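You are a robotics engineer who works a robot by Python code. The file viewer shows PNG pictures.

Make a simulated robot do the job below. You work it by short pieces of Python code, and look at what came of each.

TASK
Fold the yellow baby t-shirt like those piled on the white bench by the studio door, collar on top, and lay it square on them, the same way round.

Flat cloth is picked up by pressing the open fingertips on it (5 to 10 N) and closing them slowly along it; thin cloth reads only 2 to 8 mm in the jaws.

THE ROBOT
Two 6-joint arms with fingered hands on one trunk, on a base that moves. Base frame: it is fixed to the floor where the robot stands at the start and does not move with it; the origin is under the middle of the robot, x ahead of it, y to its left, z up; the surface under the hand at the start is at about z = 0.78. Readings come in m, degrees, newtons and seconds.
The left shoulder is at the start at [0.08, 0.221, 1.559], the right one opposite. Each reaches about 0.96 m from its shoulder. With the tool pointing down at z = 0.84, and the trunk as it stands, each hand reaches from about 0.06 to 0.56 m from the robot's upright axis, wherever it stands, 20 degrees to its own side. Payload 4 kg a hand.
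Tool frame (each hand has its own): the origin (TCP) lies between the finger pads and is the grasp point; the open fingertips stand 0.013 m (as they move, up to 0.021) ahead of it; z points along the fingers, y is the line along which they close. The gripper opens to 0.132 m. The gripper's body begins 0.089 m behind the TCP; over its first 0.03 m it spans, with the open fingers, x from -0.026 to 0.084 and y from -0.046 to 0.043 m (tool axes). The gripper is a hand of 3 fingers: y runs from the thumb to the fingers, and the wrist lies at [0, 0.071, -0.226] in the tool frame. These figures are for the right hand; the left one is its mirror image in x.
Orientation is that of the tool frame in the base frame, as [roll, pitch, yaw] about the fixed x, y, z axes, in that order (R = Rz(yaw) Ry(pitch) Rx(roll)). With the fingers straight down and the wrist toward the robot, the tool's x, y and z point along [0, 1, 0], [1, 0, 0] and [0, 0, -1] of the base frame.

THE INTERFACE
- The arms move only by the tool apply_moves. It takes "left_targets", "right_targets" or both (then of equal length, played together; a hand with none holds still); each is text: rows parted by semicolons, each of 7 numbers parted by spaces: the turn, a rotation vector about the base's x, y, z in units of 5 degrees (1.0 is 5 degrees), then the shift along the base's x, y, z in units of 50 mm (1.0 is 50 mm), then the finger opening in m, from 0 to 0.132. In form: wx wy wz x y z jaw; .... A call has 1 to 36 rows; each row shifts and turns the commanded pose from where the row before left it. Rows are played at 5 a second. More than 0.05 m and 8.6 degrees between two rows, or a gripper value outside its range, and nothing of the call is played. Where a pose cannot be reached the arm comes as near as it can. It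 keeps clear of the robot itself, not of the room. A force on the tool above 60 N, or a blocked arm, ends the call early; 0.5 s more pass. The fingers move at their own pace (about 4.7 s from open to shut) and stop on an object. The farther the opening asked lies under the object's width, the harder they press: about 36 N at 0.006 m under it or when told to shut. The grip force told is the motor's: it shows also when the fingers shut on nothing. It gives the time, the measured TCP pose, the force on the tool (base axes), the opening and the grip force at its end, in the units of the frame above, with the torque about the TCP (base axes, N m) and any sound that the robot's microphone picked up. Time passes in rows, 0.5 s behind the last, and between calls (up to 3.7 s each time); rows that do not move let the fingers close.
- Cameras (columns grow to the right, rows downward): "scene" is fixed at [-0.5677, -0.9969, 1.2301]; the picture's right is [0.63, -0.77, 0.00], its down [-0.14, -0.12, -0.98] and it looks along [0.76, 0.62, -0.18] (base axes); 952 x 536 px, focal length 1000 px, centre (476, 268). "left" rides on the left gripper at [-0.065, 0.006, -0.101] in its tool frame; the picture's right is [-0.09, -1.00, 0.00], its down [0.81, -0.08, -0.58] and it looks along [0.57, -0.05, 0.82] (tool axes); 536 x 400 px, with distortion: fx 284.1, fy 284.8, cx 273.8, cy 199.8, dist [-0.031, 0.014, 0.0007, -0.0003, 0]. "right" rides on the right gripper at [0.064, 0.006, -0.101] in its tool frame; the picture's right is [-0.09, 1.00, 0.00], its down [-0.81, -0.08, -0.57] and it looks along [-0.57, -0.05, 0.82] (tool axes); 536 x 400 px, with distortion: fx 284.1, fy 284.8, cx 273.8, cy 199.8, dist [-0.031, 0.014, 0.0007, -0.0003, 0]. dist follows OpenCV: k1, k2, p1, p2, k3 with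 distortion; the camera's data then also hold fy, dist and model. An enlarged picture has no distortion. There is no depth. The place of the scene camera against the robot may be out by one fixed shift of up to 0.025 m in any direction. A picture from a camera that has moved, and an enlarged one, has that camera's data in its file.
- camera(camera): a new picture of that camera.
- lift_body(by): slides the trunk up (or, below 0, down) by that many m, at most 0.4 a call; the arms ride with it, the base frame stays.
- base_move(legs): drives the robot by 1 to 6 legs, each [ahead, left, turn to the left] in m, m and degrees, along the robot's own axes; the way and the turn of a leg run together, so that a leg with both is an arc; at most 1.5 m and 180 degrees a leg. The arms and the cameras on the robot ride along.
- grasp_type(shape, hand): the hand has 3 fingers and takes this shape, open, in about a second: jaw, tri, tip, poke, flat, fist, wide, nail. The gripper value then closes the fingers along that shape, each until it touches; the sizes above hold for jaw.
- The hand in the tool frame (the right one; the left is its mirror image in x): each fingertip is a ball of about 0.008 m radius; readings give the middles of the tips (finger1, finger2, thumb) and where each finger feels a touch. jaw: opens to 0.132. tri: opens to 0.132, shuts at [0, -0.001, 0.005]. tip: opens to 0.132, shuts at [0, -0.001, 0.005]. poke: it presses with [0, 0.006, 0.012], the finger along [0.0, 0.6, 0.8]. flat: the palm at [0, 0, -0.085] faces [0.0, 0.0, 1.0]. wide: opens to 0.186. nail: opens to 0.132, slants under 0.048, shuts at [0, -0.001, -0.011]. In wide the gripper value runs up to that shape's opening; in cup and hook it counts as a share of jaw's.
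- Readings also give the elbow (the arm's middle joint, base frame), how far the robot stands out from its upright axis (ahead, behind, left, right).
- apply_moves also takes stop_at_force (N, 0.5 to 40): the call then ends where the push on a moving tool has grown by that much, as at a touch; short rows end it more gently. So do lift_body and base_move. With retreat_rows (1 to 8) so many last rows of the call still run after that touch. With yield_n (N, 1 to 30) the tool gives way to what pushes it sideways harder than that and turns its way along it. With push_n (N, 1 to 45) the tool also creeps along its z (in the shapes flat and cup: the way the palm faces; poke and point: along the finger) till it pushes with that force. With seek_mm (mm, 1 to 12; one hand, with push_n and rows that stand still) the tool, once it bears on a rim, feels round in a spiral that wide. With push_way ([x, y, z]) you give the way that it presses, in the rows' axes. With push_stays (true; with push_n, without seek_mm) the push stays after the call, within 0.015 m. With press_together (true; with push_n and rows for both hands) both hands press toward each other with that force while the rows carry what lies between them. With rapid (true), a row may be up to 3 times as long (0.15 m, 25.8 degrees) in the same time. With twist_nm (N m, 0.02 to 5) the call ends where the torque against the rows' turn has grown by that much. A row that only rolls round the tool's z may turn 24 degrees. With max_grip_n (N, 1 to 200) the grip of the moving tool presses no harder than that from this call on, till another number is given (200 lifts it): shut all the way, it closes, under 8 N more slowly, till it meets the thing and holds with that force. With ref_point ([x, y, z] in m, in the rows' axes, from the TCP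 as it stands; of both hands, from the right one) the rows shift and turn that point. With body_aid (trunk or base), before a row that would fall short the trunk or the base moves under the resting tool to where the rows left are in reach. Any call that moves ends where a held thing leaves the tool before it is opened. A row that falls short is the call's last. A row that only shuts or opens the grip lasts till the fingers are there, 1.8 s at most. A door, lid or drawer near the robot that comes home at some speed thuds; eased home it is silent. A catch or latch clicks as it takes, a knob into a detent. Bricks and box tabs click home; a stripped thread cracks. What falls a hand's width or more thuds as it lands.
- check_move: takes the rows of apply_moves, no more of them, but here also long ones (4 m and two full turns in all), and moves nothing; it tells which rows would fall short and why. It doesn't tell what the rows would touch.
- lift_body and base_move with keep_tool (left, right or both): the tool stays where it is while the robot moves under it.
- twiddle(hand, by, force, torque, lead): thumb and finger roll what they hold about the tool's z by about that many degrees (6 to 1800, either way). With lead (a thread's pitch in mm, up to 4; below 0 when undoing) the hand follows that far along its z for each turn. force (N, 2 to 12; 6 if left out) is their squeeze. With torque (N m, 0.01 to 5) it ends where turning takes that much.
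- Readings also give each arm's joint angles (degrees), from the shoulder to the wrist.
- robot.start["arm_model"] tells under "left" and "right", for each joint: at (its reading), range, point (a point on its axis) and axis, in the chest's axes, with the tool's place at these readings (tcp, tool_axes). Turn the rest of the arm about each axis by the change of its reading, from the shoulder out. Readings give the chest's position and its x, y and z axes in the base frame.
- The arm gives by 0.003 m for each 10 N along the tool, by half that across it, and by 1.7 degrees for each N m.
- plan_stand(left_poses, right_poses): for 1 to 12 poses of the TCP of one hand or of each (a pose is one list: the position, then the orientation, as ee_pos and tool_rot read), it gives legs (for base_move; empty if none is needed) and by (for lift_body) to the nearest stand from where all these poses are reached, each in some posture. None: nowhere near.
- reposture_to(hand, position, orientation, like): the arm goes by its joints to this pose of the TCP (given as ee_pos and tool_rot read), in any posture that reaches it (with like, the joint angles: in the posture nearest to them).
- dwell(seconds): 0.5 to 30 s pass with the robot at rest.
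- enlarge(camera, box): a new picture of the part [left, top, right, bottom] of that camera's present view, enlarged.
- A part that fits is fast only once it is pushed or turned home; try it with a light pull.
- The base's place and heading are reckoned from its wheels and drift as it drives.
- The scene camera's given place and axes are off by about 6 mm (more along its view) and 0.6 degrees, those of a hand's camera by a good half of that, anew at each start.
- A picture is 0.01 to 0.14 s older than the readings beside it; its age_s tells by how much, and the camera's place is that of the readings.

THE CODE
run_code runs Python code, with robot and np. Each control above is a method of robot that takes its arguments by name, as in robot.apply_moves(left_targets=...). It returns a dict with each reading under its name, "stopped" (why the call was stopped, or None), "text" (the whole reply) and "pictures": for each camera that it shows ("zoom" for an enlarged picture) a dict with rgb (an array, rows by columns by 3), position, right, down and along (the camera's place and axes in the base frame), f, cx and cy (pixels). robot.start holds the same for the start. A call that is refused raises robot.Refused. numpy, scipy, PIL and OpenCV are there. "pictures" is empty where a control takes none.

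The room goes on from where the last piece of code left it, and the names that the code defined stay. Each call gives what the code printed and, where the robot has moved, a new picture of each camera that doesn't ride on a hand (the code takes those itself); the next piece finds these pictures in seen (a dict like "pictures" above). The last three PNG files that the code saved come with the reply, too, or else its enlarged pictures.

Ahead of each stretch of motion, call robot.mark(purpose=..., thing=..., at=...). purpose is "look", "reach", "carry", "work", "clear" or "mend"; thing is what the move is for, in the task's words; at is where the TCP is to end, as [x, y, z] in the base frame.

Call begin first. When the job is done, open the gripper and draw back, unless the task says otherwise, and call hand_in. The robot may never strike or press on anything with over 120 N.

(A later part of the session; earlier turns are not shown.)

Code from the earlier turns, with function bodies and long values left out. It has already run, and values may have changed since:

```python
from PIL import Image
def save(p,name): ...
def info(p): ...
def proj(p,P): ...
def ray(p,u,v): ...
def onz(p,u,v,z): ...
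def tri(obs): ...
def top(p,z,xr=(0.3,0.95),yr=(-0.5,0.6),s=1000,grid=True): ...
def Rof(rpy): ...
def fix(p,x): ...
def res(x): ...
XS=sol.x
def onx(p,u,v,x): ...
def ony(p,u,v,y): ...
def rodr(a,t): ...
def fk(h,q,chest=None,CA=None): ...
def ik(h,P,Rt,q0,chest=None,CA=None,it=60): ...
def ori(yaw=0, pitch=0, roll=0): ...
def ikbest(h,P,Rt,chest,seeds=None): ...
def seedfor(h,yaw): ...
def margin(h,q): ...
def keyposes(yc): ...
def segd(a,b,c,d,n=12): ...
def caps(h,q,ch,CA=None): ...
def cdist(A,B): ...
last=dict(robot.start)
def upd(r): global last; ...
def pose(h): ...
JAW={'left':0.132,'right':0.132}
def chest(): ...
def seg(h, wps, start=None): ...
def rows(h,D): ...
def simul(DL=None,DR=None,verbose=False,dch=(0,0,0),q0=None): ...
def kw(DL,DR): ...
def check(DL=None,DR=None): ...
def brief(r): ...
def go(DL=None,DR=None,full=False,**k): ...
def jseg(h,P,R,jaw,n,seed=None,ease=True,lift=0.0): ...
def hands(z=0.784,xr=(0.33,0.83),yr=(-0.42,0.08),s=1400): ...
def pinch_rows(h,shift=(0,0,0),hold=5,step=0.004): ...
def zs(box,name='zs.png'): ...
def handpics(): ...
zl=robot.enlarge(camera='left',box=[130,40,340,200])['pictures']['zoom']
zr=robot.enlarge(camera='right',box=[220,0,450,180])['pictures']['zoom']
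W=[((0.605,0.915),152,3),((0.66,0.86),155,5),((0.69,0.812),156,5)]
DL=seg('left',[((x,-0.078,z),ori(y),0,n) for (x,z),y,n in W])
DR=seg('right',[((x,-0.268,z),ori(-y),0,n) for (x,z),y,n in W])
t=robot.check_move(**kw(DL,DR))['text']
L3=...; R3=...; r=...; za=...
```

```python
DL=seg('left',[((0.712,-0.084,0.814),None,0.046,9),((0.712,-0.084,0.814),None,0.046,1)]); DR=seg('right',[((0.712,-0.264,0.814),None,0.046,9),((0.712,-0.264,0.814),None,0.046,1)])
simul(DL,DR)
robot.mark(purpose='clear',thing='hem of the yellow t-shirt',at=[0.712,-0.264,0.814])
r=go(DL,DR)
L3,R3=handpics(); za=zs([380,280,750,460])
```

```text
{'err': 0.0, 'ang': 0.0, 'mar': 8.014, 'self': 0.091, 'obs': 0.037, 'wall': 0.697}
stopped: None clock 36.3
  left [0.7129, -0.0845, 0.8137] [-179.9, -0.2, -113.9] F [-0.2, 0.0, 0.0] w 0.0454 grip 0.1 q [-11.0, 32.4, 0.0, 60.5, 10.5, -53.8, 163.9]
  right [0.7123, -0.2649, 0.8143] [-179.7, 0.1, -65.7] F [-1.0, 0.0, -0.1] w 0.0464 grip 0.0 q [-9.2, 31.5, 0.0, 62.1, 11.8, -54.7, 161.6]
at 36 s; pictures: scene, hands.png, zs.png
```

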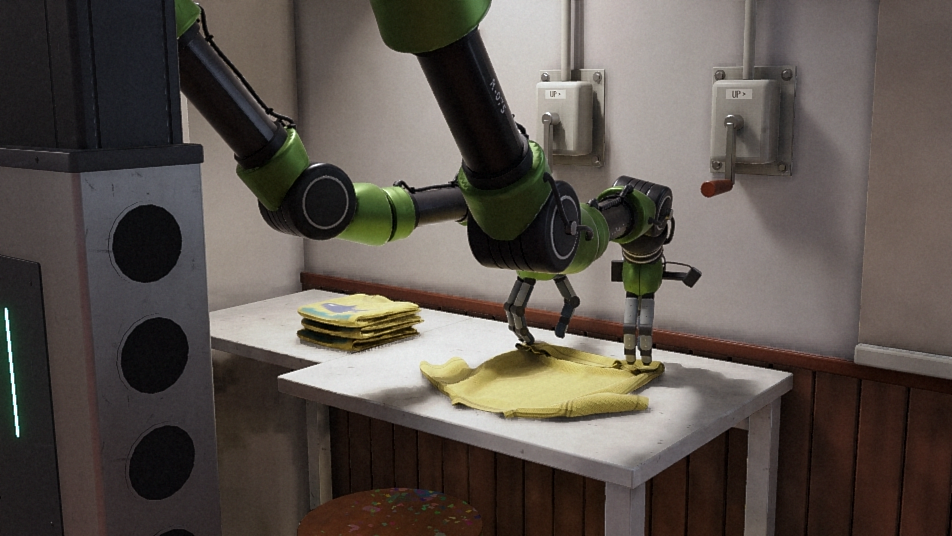

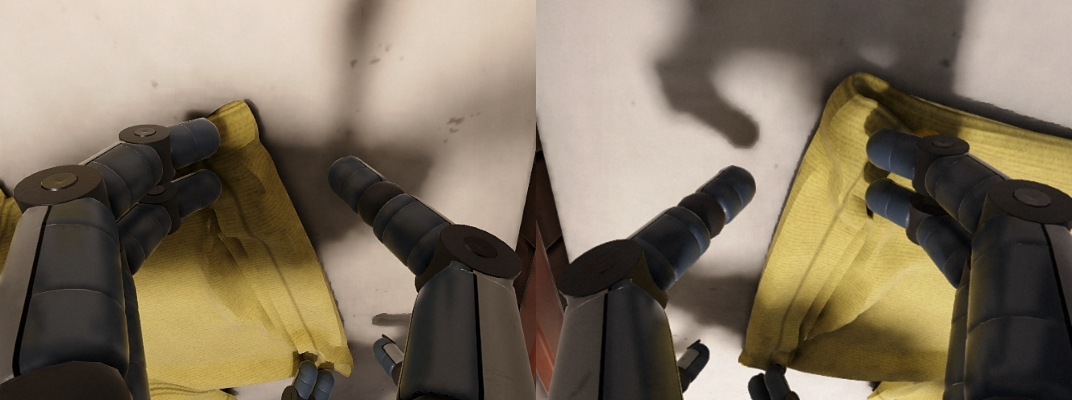

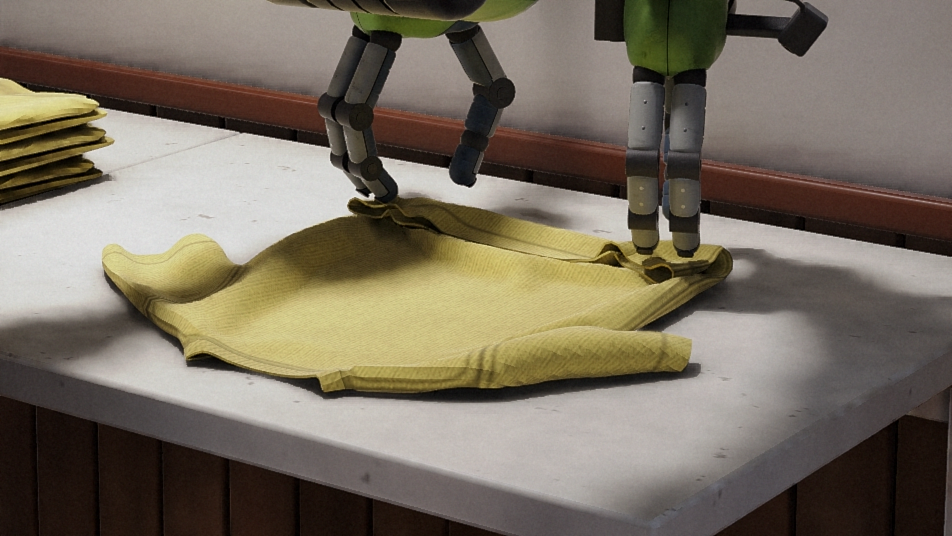

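```python
DL=seg('left',[((0.712,-0.084,0.835),ori(156,4),0.046,3),((0.69,-0.084,0.87),ori(150,6),0.04,4)]); DR=seg('right',[((0.712,-0.264,0.835),ori(-156,4),0.046,3),((0.69,-0.264,0.87),ori(-150,6),0.04,4)])
simul(DL,DR)
robot.mark(purpose='clear',thing='hem of the yellow t-shirt',at=[0.69,-0.264,0.87])
r=go(DL,DR)
L3,R3=hands(z=0.788); za=zs([380,280,750,460])
```

```text
{'err': 0.0, 'ang': 0.0, 'mar': 7.86, 'self': 0.09, 'obs': 0.04, 'wall': 0.693}
stopped: None clock 38.2
  left [0.6894, -0.0831, 0.8702] [-174.7, 2.9, -119.8] F [0.2, 0.3, 0.3] w 0.041 grip 0.0 q [-11.1, 25.1, 0.0, 80.5, 12.7, -61.8, 158.5]
  right [0.6889, -0.2642, 0.8704] [-175.0, -3.1, -60.3] F [0.0, -0.2, 0.1] w 0.0392 grip 0.0 q [-9.5, 24.7, 0.0, 81.3, 13.5, -62.7, 157.1]
at 38 s; pictures: scene, hands.png, tops.png, zs.png
```

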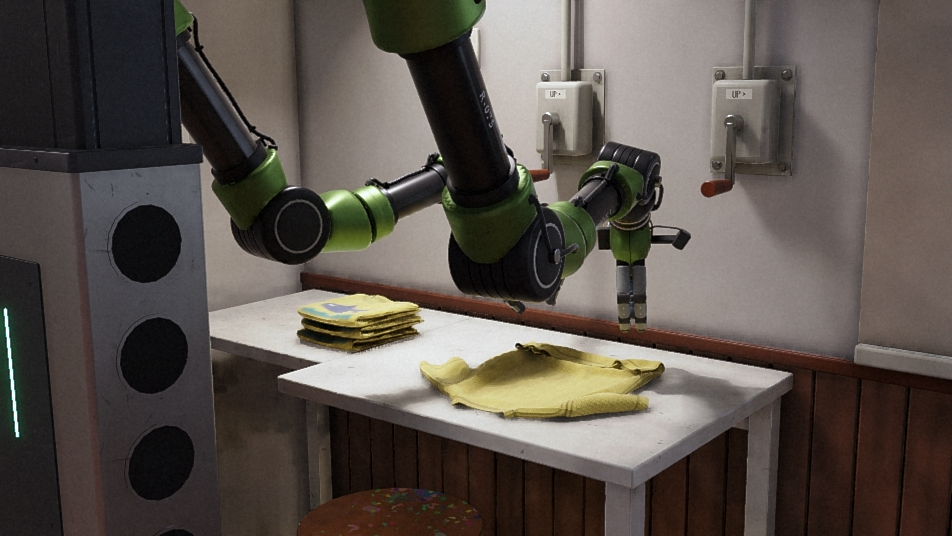

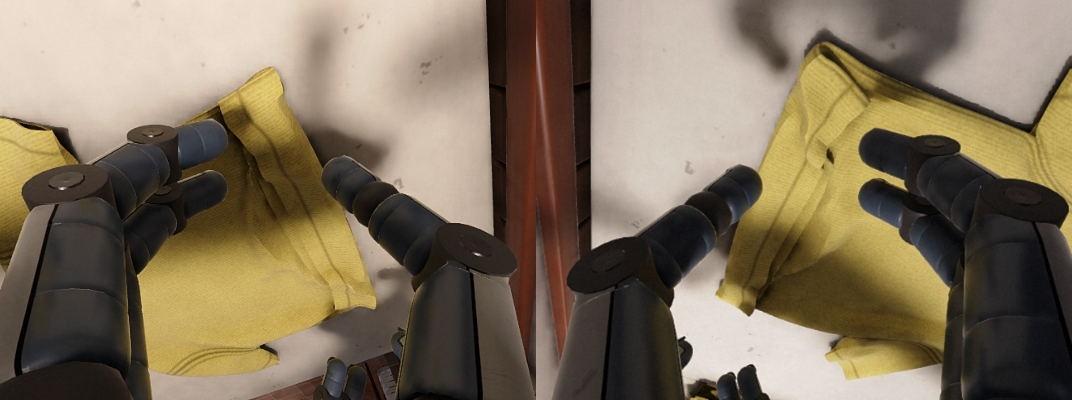

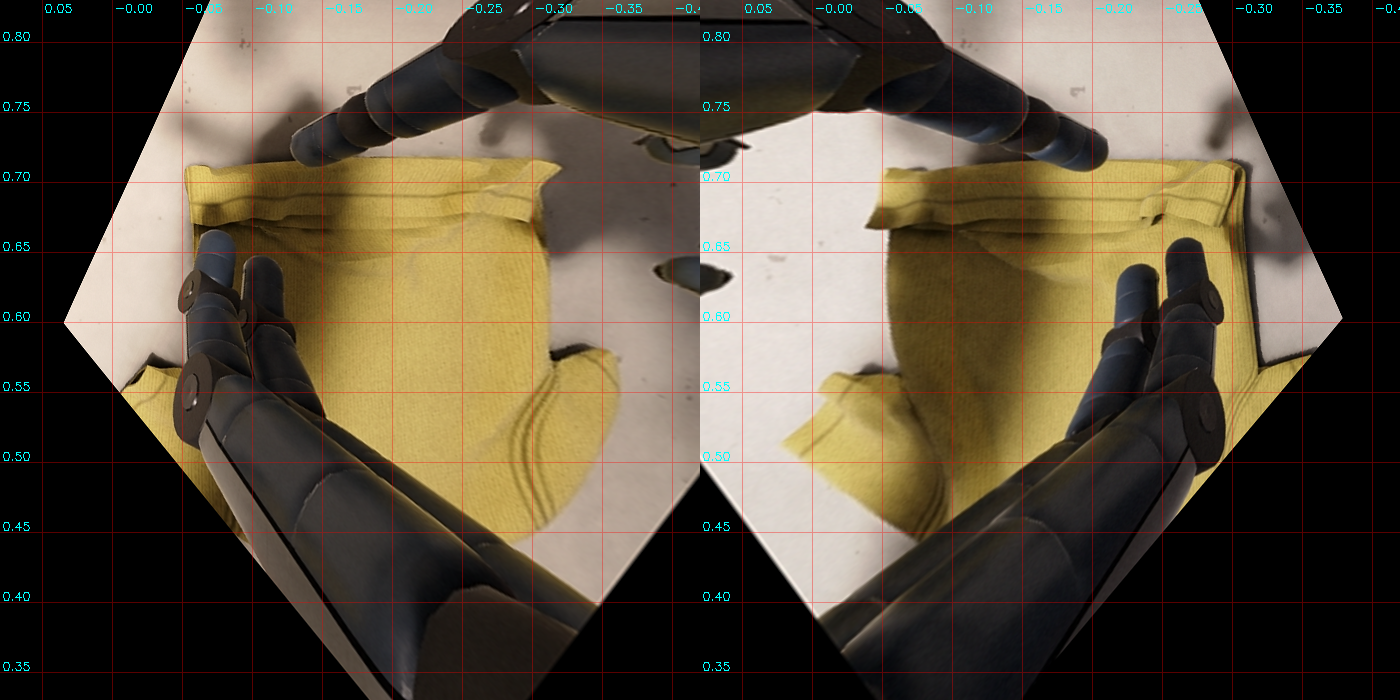

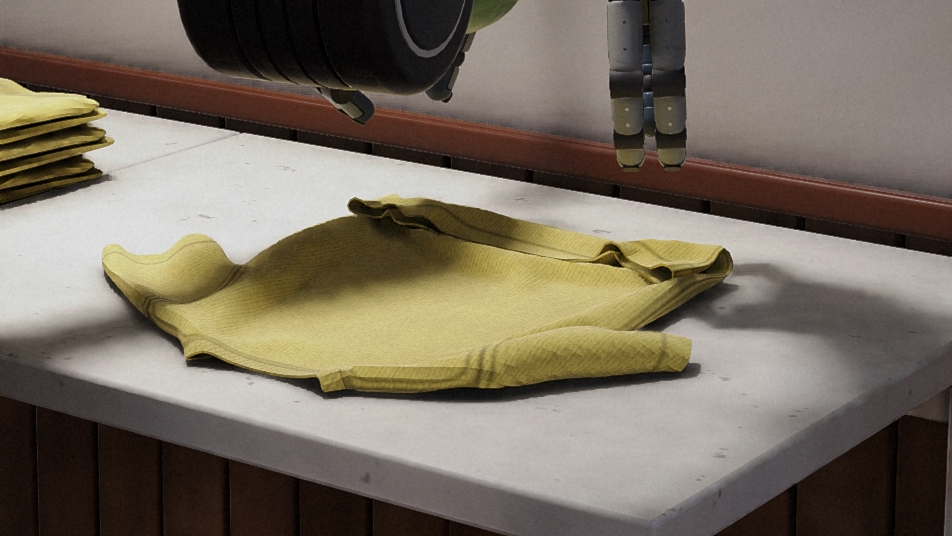

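```python
def tcp_from_fingers(F,R,j): return np.array(F)-(j/2+0.008)*R[:,1]
RL=ori(159); RR=ori(-161)
FL=np.array([0.623,-0.080,0.808]); FR=np.array([0.623,-0.290,0.808]); j0=0.02
DL=seg('left',[(tcp_from_fingers(FL,RL,j0)+[0.006,0,0.03],RL,j0,5),(tcp_from_fingers(FL,RL,j0),RL,j0,3)])
DR=seg('right',[(tcp_from_fingers(FR,RR,j0)+[0.006,0,0.03],RR,j0,5),(tcp_from_fingers(FR,RR,j0),RR,j0,3)])
SL=seg('left',[(tcp_from_fingers(FL,RL,0.13),RL,0.13,22)],start=DL[-1]); SR=seg('right',[(tcp_from_fingers(FR,RR,0.13),RR,0.13,22)],start=DR[-1])
simul(DL+SL,DR+SR); t=robot.check_move(**kw(DL+SL,DR+SR))['text']; print(t)
if 'every row is in reach' in t:
    robot.mark(purpose='mend',thing='turned-back hem of the yellow t-shirt',at=list(DR[-1][0]))
    r=go(DL,DR)
    L3,R3=handpics(); za=zs([470,310,710,445])
```

```text
{'err': 0.0, 'ang': 0.001, 'mar': 0.695, 'self': 0.07, 'obs': 0.055, 'wall': 0.675}
every row is in reach
left fingertips at the last pose, as now bent (base frame): [[0.668, -0.085, 0.804], [0.66, -0.108, 0.804], [0.717, -0.117, 0.805]]
right fingertips at the last pose, as now bent (base frame): [[0.671, -0.287, 0.802], [0.663, -0.264, 0.802], [0.721, -0.257, 0.804]]
stopped: None clock 40.4
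  left [0.6399, -0.0867, 0.8081] [179.7, 0.0, -110.9] F [0.2, -0.2, 0.3] w 0.0198 grip 0.0 q [-13.3, 19.9, 0.0, 79.3, 5.6, -59.8, 171.3]
  right [0.6403, -0.2838, 0.8077] [179.9, 0.0, -70.9] F [-0.1, 0.7, 0.6] w 0.0209 grip 0.0 q [-9.2, 18.5, 0.0, 81.3, 7.3, -60.4, 168.8]
at 40 s; pictures: scene, hands.png, zs.png
```

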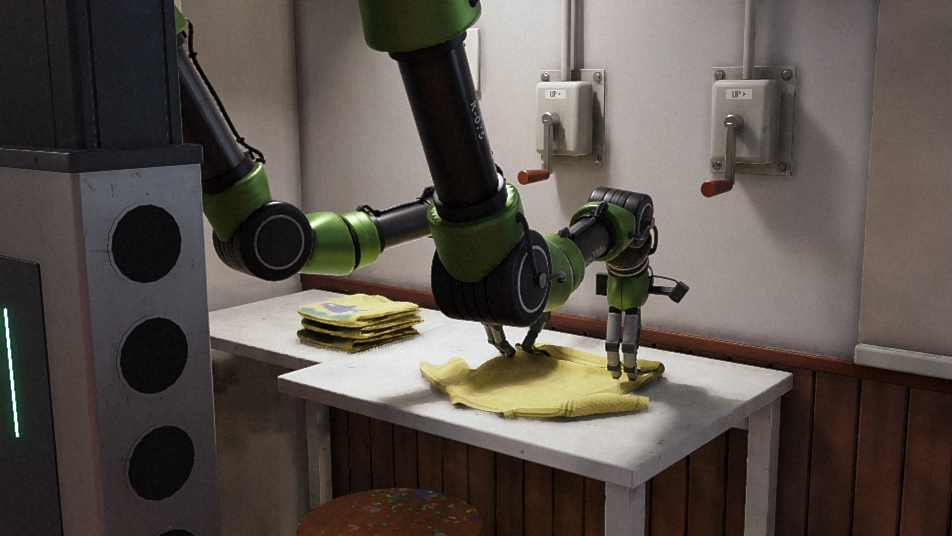

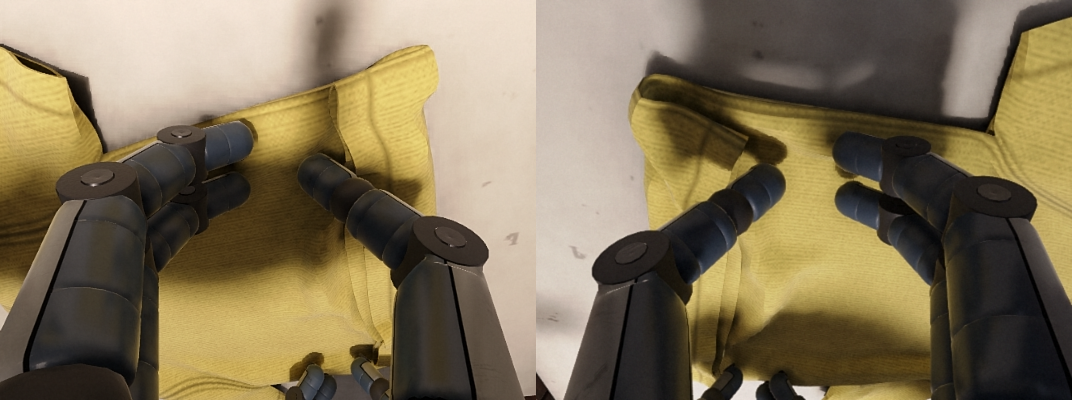

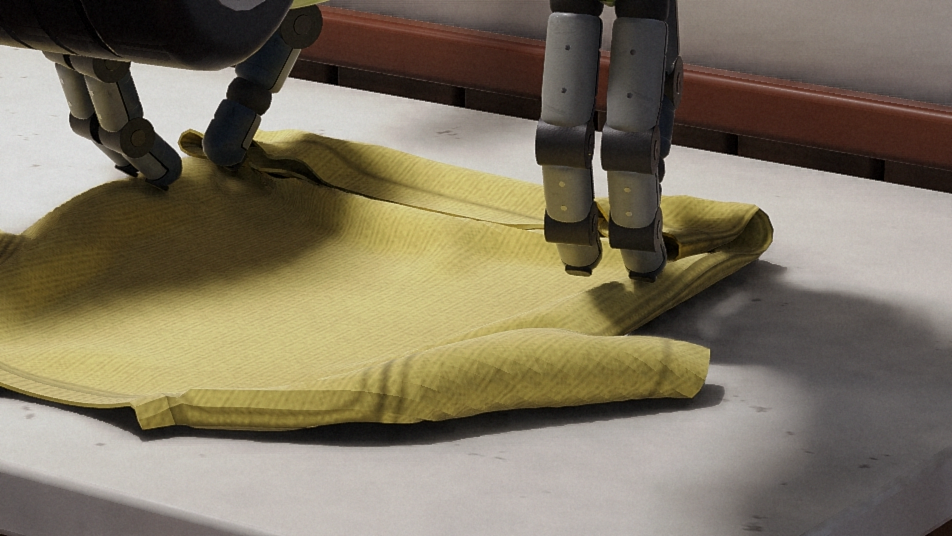

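```python
def hold(h,n): 
    P,R=pose(h); return [(P,R,JAW[h])]*n
def spread(h,j1,n,fix='fingers',extra=(0,0,0)):
    P,R=pose(h); j0=JAW[h]; sg=-1 if fix=='fingers' else 1
    d=sg*(j1-j0)/2*R[:,1]; d[2]=0
    return seg(h,[(P+d+np.array(extra),R,j1,n)])
DL=hold('left',6)+spread('left',0.13,22); DR=hold('right',6)+spread('right',0.13,22)
robot.mark(purpose='mend',thing='turned-back hem of the yellow t-shirt',at=list(DR[-1][0]))
r=go(DL,DR,push_n=4)
L3,R3=hands(z=0.786); za=zs([400,290,740,460])
```

```text
stopped: None clock 46.7
  left [0.6908, -0.1066, 0.7937] [-180.0, 0.0, -110.9] F [-0.1, -0.4, 4.2] w 0.1314 grip 0.0 q [-14.1, 29.6, 0.0, 61.7, 5.7, -51.6, 171.2]
  right [0.6925, -0.2667, 0.7934] [-180.0, 0.0, -70.9] F [-0.6, 0.0, 4.3] w 0.1318 grip 0.2 q [-10.0, 28.1, 0.0, 64.1, 7.3, -52.7, 168.6]
at 47 s; pictures: scene, hands.png, tops.png, zs.png
```

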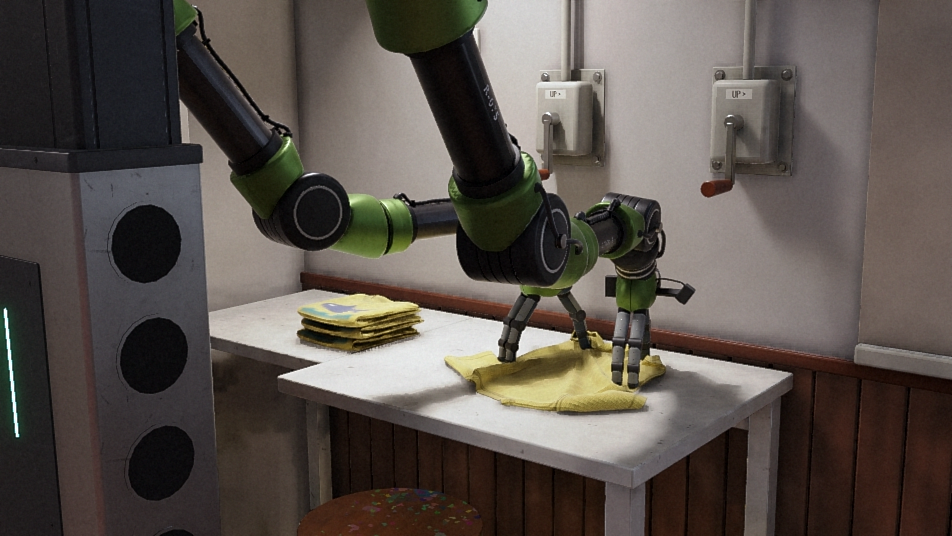

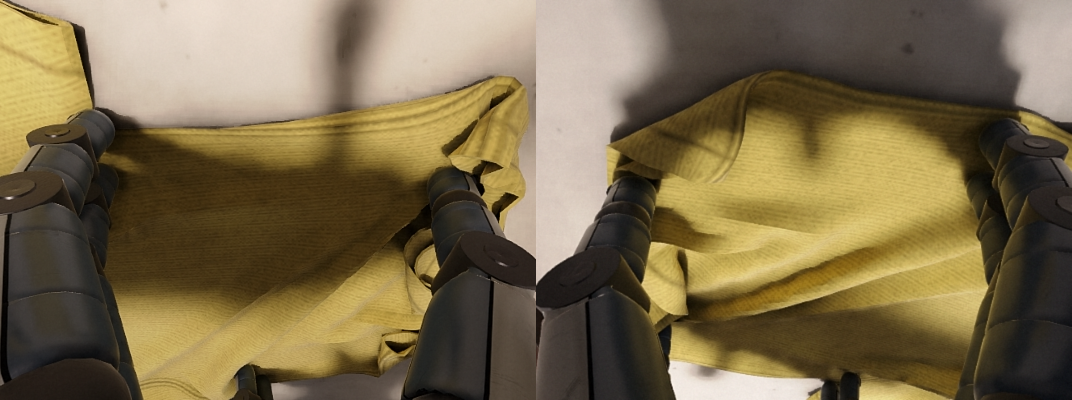

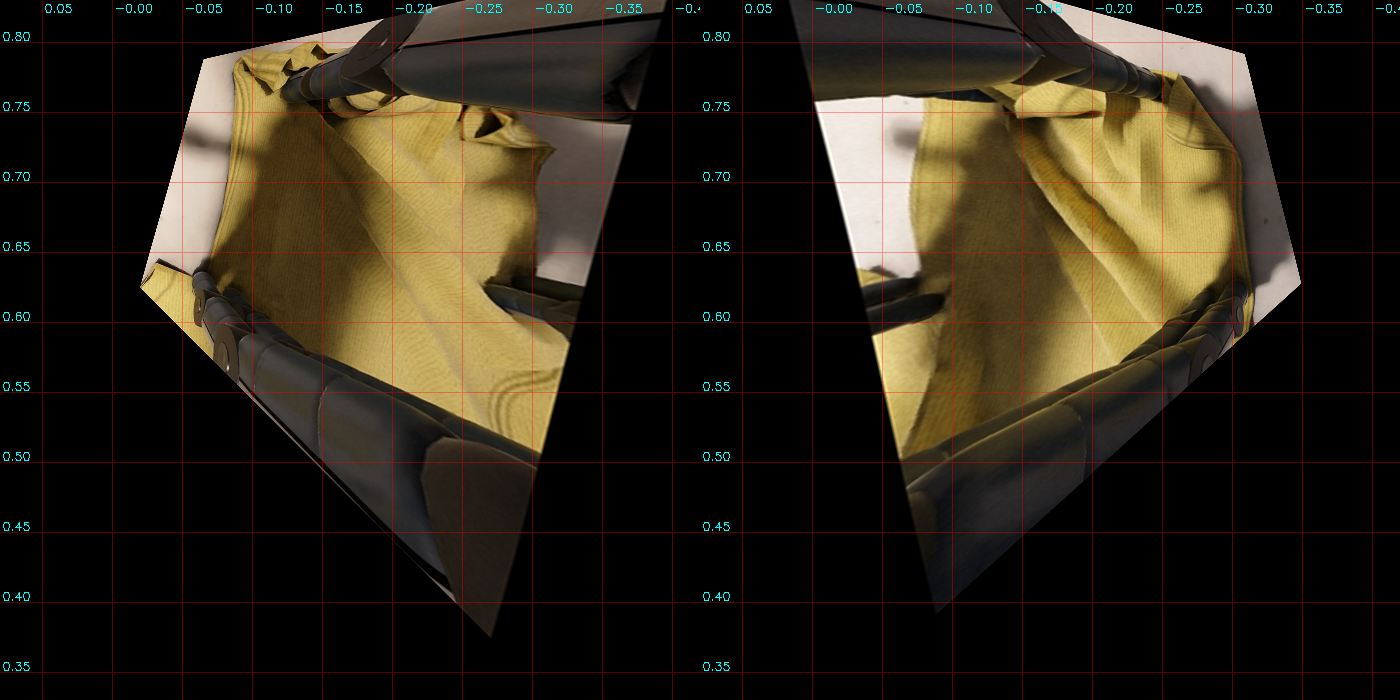

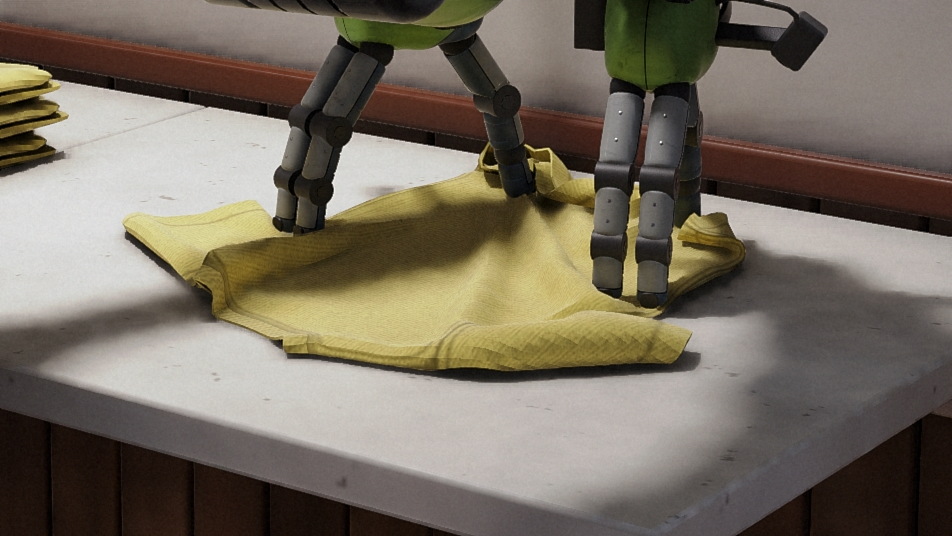

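```python
zl=robot.enlarge(camera='left',box=[300,50,536,400])['pictures']['zoom']; 
zr=robot.enlarge(camera='right',box=[30,50,300,400])['pictures']['zoom']; 
Image.fromarray(np.hstack([zl['rgb'],zr['rgb']]).astype(np.uint8)).resize((1608,594),Image.LANCZOS).save('zlr.png')
zb=zs([550,315,690,395],'zs1.png')
S1=fix(robot.enlarge(camera='scene',box=[400,290,740,460])['pictures']['zoom'],XS)
Image.fromarray(top(S1,0.787,xr=(0.33,0.86),yr=(-0.45,0.1),s=1500)).save('tS.png')
print(last['left_fingertips'],last['right_fingertips'],last['left_moment'],last['right_moment'])
```

```text
[[-0.0124, 0.0729, 0.0051], [0.0125, 0.0761, 0.0053], [-0.0003, -0.077, 0.003]] [[0.0125, 0.077, 0.0043], [-0.0127, 0.077, 0.0038], [-0.0004, -0.0771, 0.0033]] [0.01, 0.04, -0.02] [0.02, 0.05, 0.02]
at 47 s; pictures: zlr.png, zs1.png, tS.png
```

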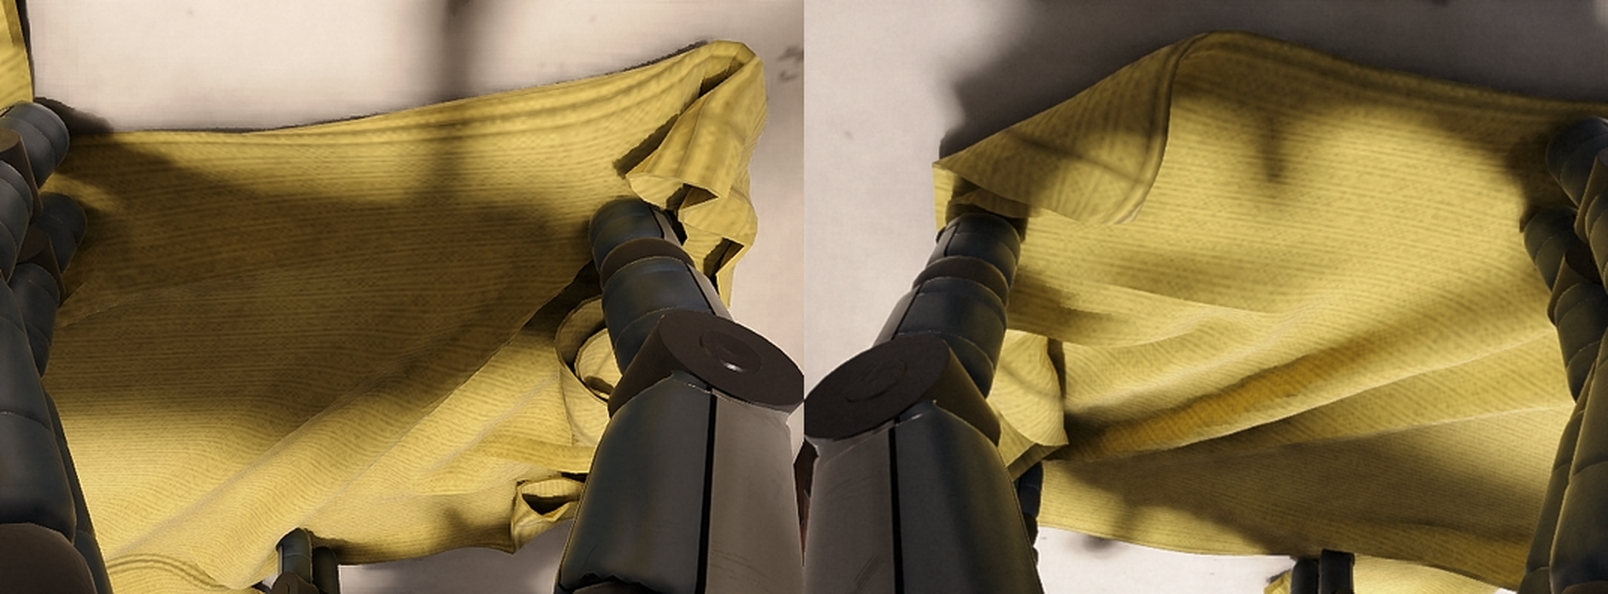

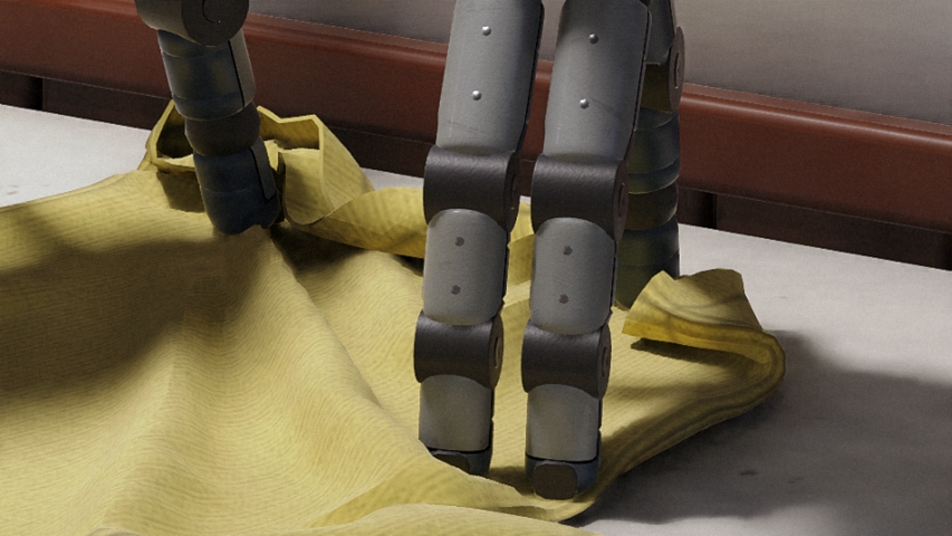

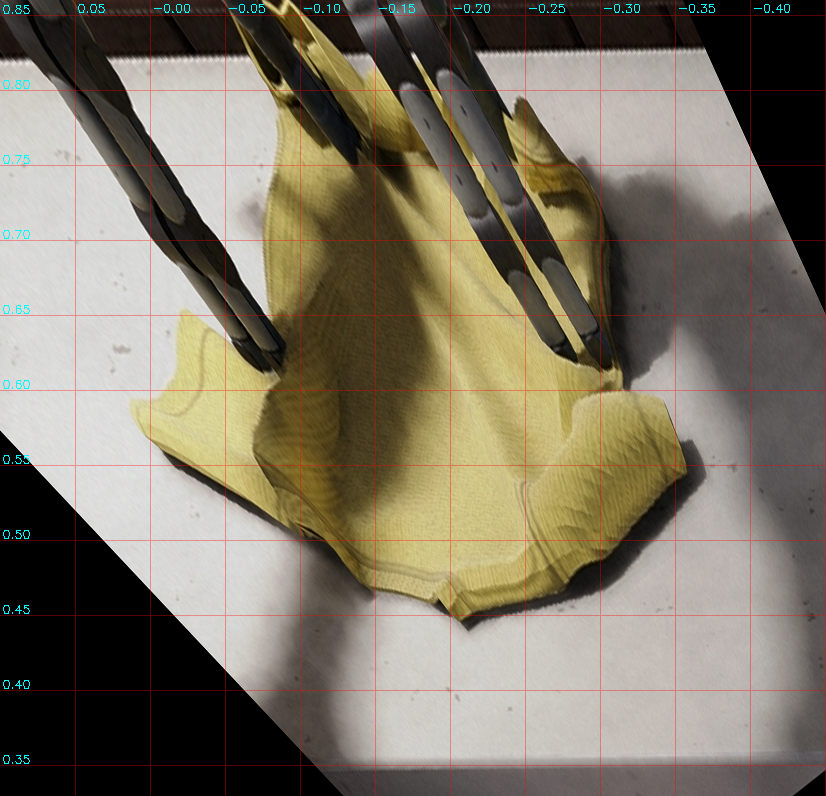

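```python
PL,RL=pose('left'); PR,RR=pose('right')
DL=seg('left',[(PL+[-0.075,0.035,0],ori(158),None,12)]); DR=seg('right',[(PR+[-0.035,-0.004,0],RR,None,12)])
simul(DL,DR); t=robot.check_move(**kw(DL,DR))['text']; print(t)
def view(box=[380,290,720,460],z=0.787):
    S=zs(box); Image.fromarray(top(S,z,xr=(0.33,0.86),yr=(-0.45,0.1),s=1500)).save('tS.png'); return S
if 'every row is in reach' in t:
    robot.mark(purpose='mend',thing='skewed yellow t-shirt',at=list(DR[-1][0]))
    r=go(DL,DR,push_n=4)
    L3,R3=handpics(); za=view()
```

```text
{'err': 0.0, 'ang': 0.001, 'mar': 1.12, 'self': 0.073, 'obs': 0.073, 'wall': 0.673}
every row is in reach
left fingertips at the last pose, as now bent (base frame): [[0.553, -0.033, 0.787], [0.544, -0.055, 0.787], [0.685, -0.1, 0.788]]
right fingertips at the last pose, as now bent (base frame): [[0.593, -0.305, 0.787], [0.585, -0.282, 0.787], [0.729, -0.246, 0.788]]
stopped: None clock 50.4
  left [0.6168, -0.0728, 0.7943] [180.0, 0.0, -111.9] F [2.2, -1.6, 5.7] w 0.13 grip 0.0 q [-12.2, 15.5, 0.0, 83.1, 7.2, -59.1, 168.8]
  right [0.6586, -0.2698, 0.794] [-180.0, 0.1, -70.9] F [1.0, 1.2, 4.3] w 0.1274 grip 0.0 q [-10.4, 21.9, 0.0, 73.8, 6.8, -56.2, 169.6]
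at 50 s; pictures: scene, hands.png, zs.png, tS.png
```

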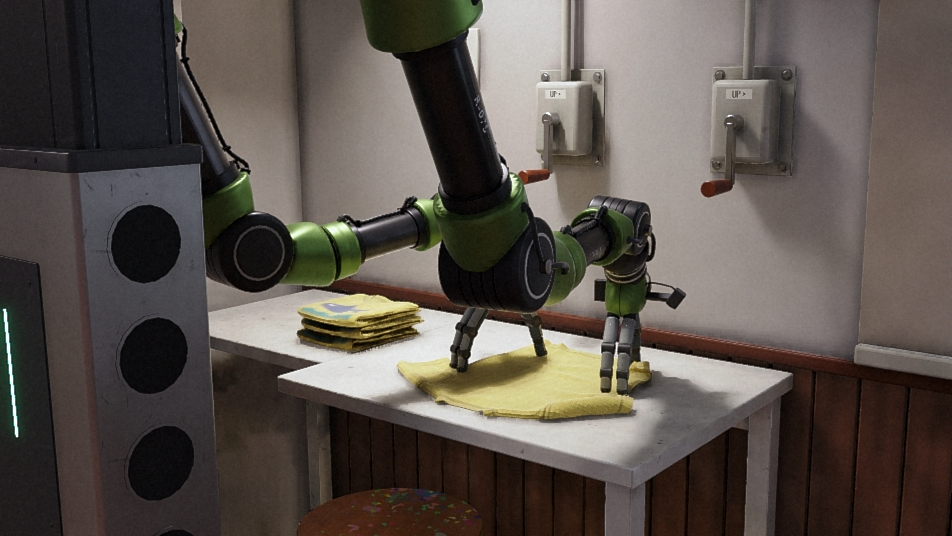

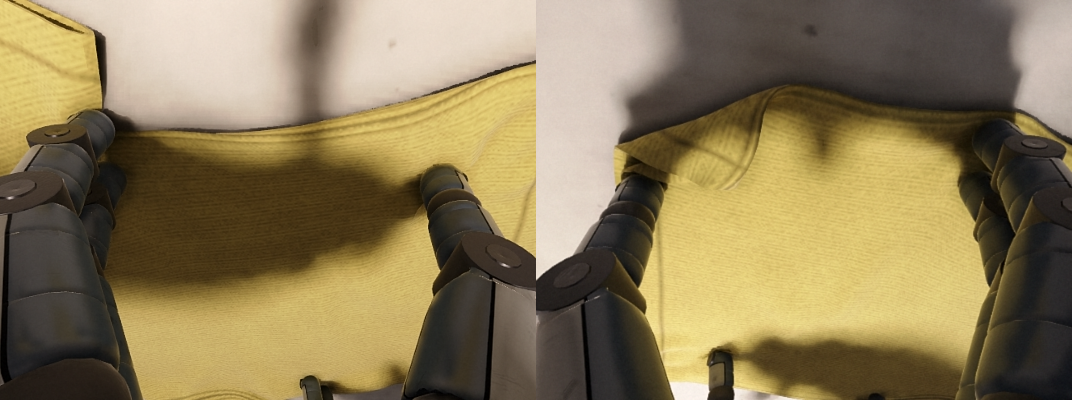

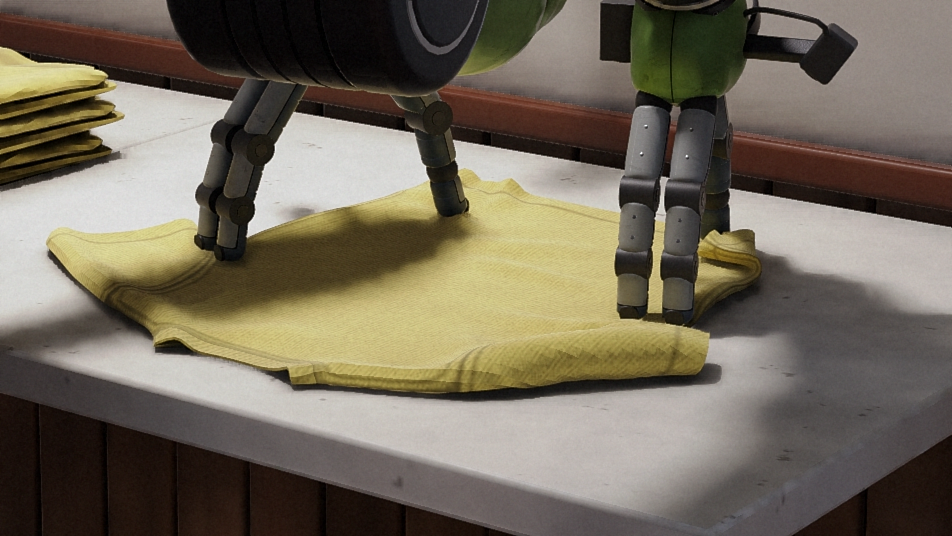

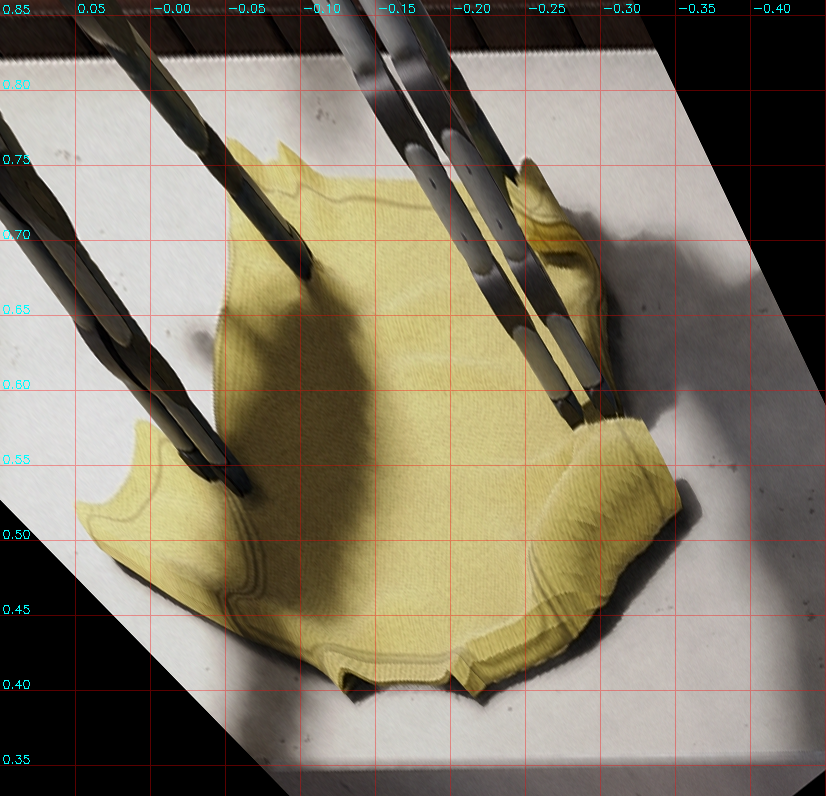

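```python
zr=robot.enlarge(camera='right',box=[60,60,290,230])['pictures']['zoom']; save(zr,'zr.png')
zb=zs([590,345,670,405],'zs1.png'); zc=zs([500,370,650,430],'zs2.png')
print(onz(R3,200,188,0.795),onz(R3,245,88,0.79),onz(R3,82,147,0.79))
```

```text
[ 0.68856809 -0.26190132  0.795     ] [ 0.67773377 -0.30457119  0.79      ] [ 0.73754481 -0.26691012  0.79      ]
at 50 s; pictures: zr.png, zs1.png, zs2.png
```

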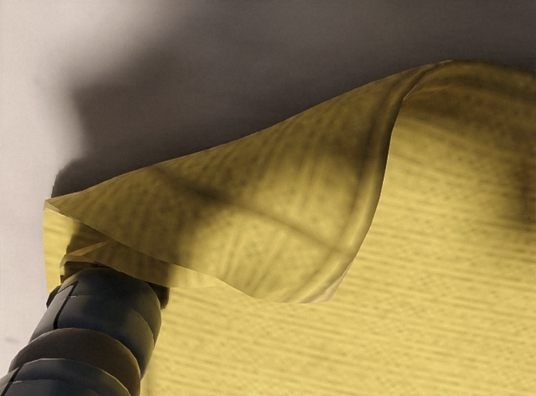

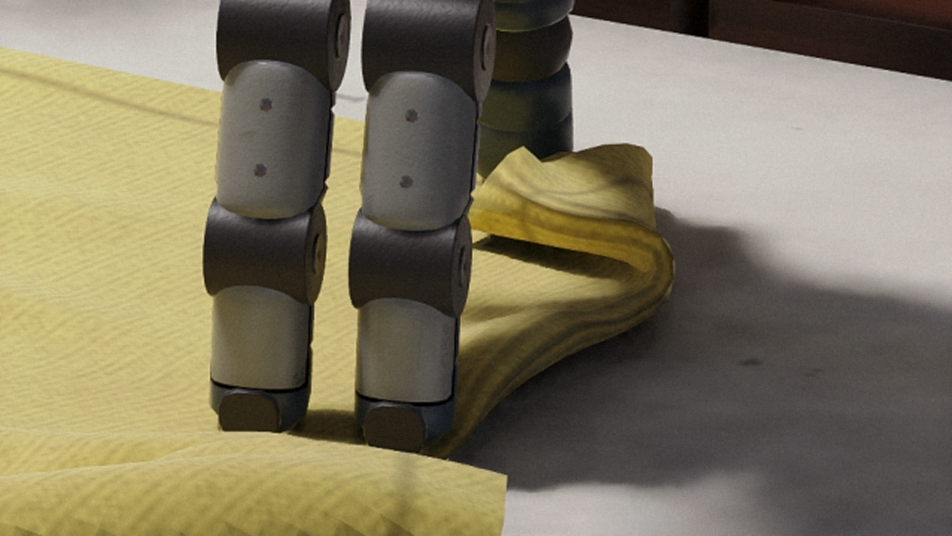

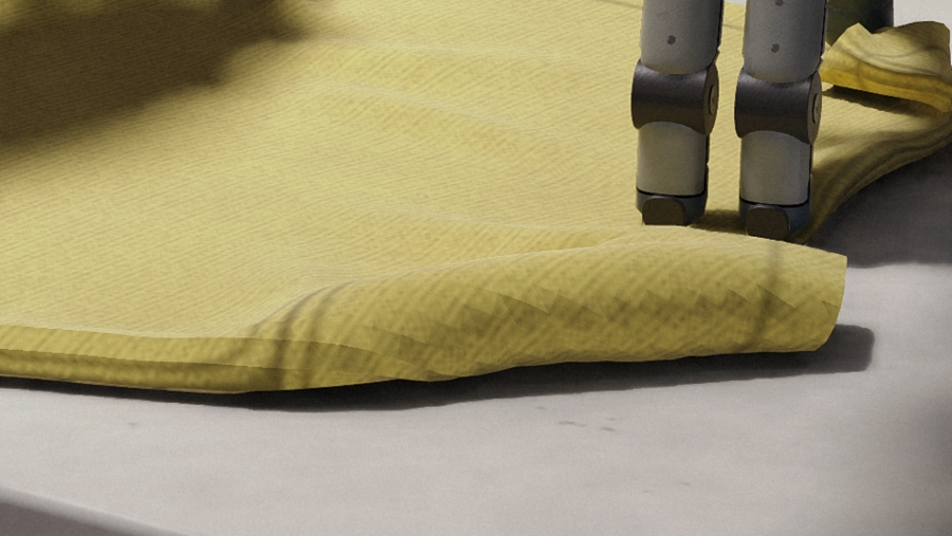

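```python
def tiltx(R,a): return R@rodr([1,0,0],np.radians(a))
def tcp_from_thumb(T,R,j): return np.array(T)-R@np.array([0,-(j/2+0.009),0.004])
PR,RR=pose('right'); T0=PR+RR@np.array(last['right_fingertips'][2]); print(T0)
Ra=tiltx(ori(-158),-8); Rb=tiltx(ori(-150),-13)
print('fingers height',(Rb@np.array([0,0.14,0]))[2])
DR=seg('right',[(tcp_from_thumb((0.724,-0.243,0.7975),Ra,0.125),Ra,0.125,3),(tcp_from_thumb((0.709,-0.241,0.7965),Rb,0.115),Rb,0.115,3),(tcp_from_thumb((0.728,-0.285,0.7965),Rb,0.10),Rb,0.10,5),(tcp_from_thumb((0.745,-0.315,0.799),Rb,0.09),Rb,0.09,3),(tcp_from_thumb((0.74,-0.325,0.845),tiltx(ori(-145),-6),0.075),tiltx(ori(-145),-6),0.075,4)])
simul(None,DR); t=robot.check_move(**kw(None,DR))['text']; print(t)
if 'every row is in reach' in t and (Rb@np.array([0,0.14,0]))[2]>0:
    robot.mark(purpose='mend',thing='dog-eared hem corner of the yellow t-shirt',at=list(DR[-1][0]))
    r=go(None,DR)
    L3,R3=hands(); za=view()
```

```text
[ 0.72818235 -0.24612087  0.78999931]
fingers height 0.031493147608141106
{'err': 0.0, 'ang': 0.001, 'mar': 3.329, 'self': 0.109, 'obs': 0.001, 'wall': 0.735}
every row is in reach
right fingertips at the last pose, as now bent (base frame): [[0.65, -0.403, 0.855], [0.637, -0.383, 0.855], [0.763, -0.31, 0.841]]
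stopped: None clock 54.6
  left [0.6164, -0.0724, 0.7943] [180.0, 0.1, -111.9] F [0.2, -0.6, 6.1] w 0.1303 grip 0.0 q [-12.2, 15.4, 0.0, 83.2, 7.2, -59.1, 168.8]
  right [0.7029, -0.3522, 0.8535] [173.8, 0.0, -55.1] F [-0.2, 0.1, -0.4] w 0.0749 grip 0.1 q [-0.8, 33.8, 0.0, 65.7, 19.2, -71.4, 144.3]
at 55 s; pictures: scene, tops.png, zs.png, tS.png
```

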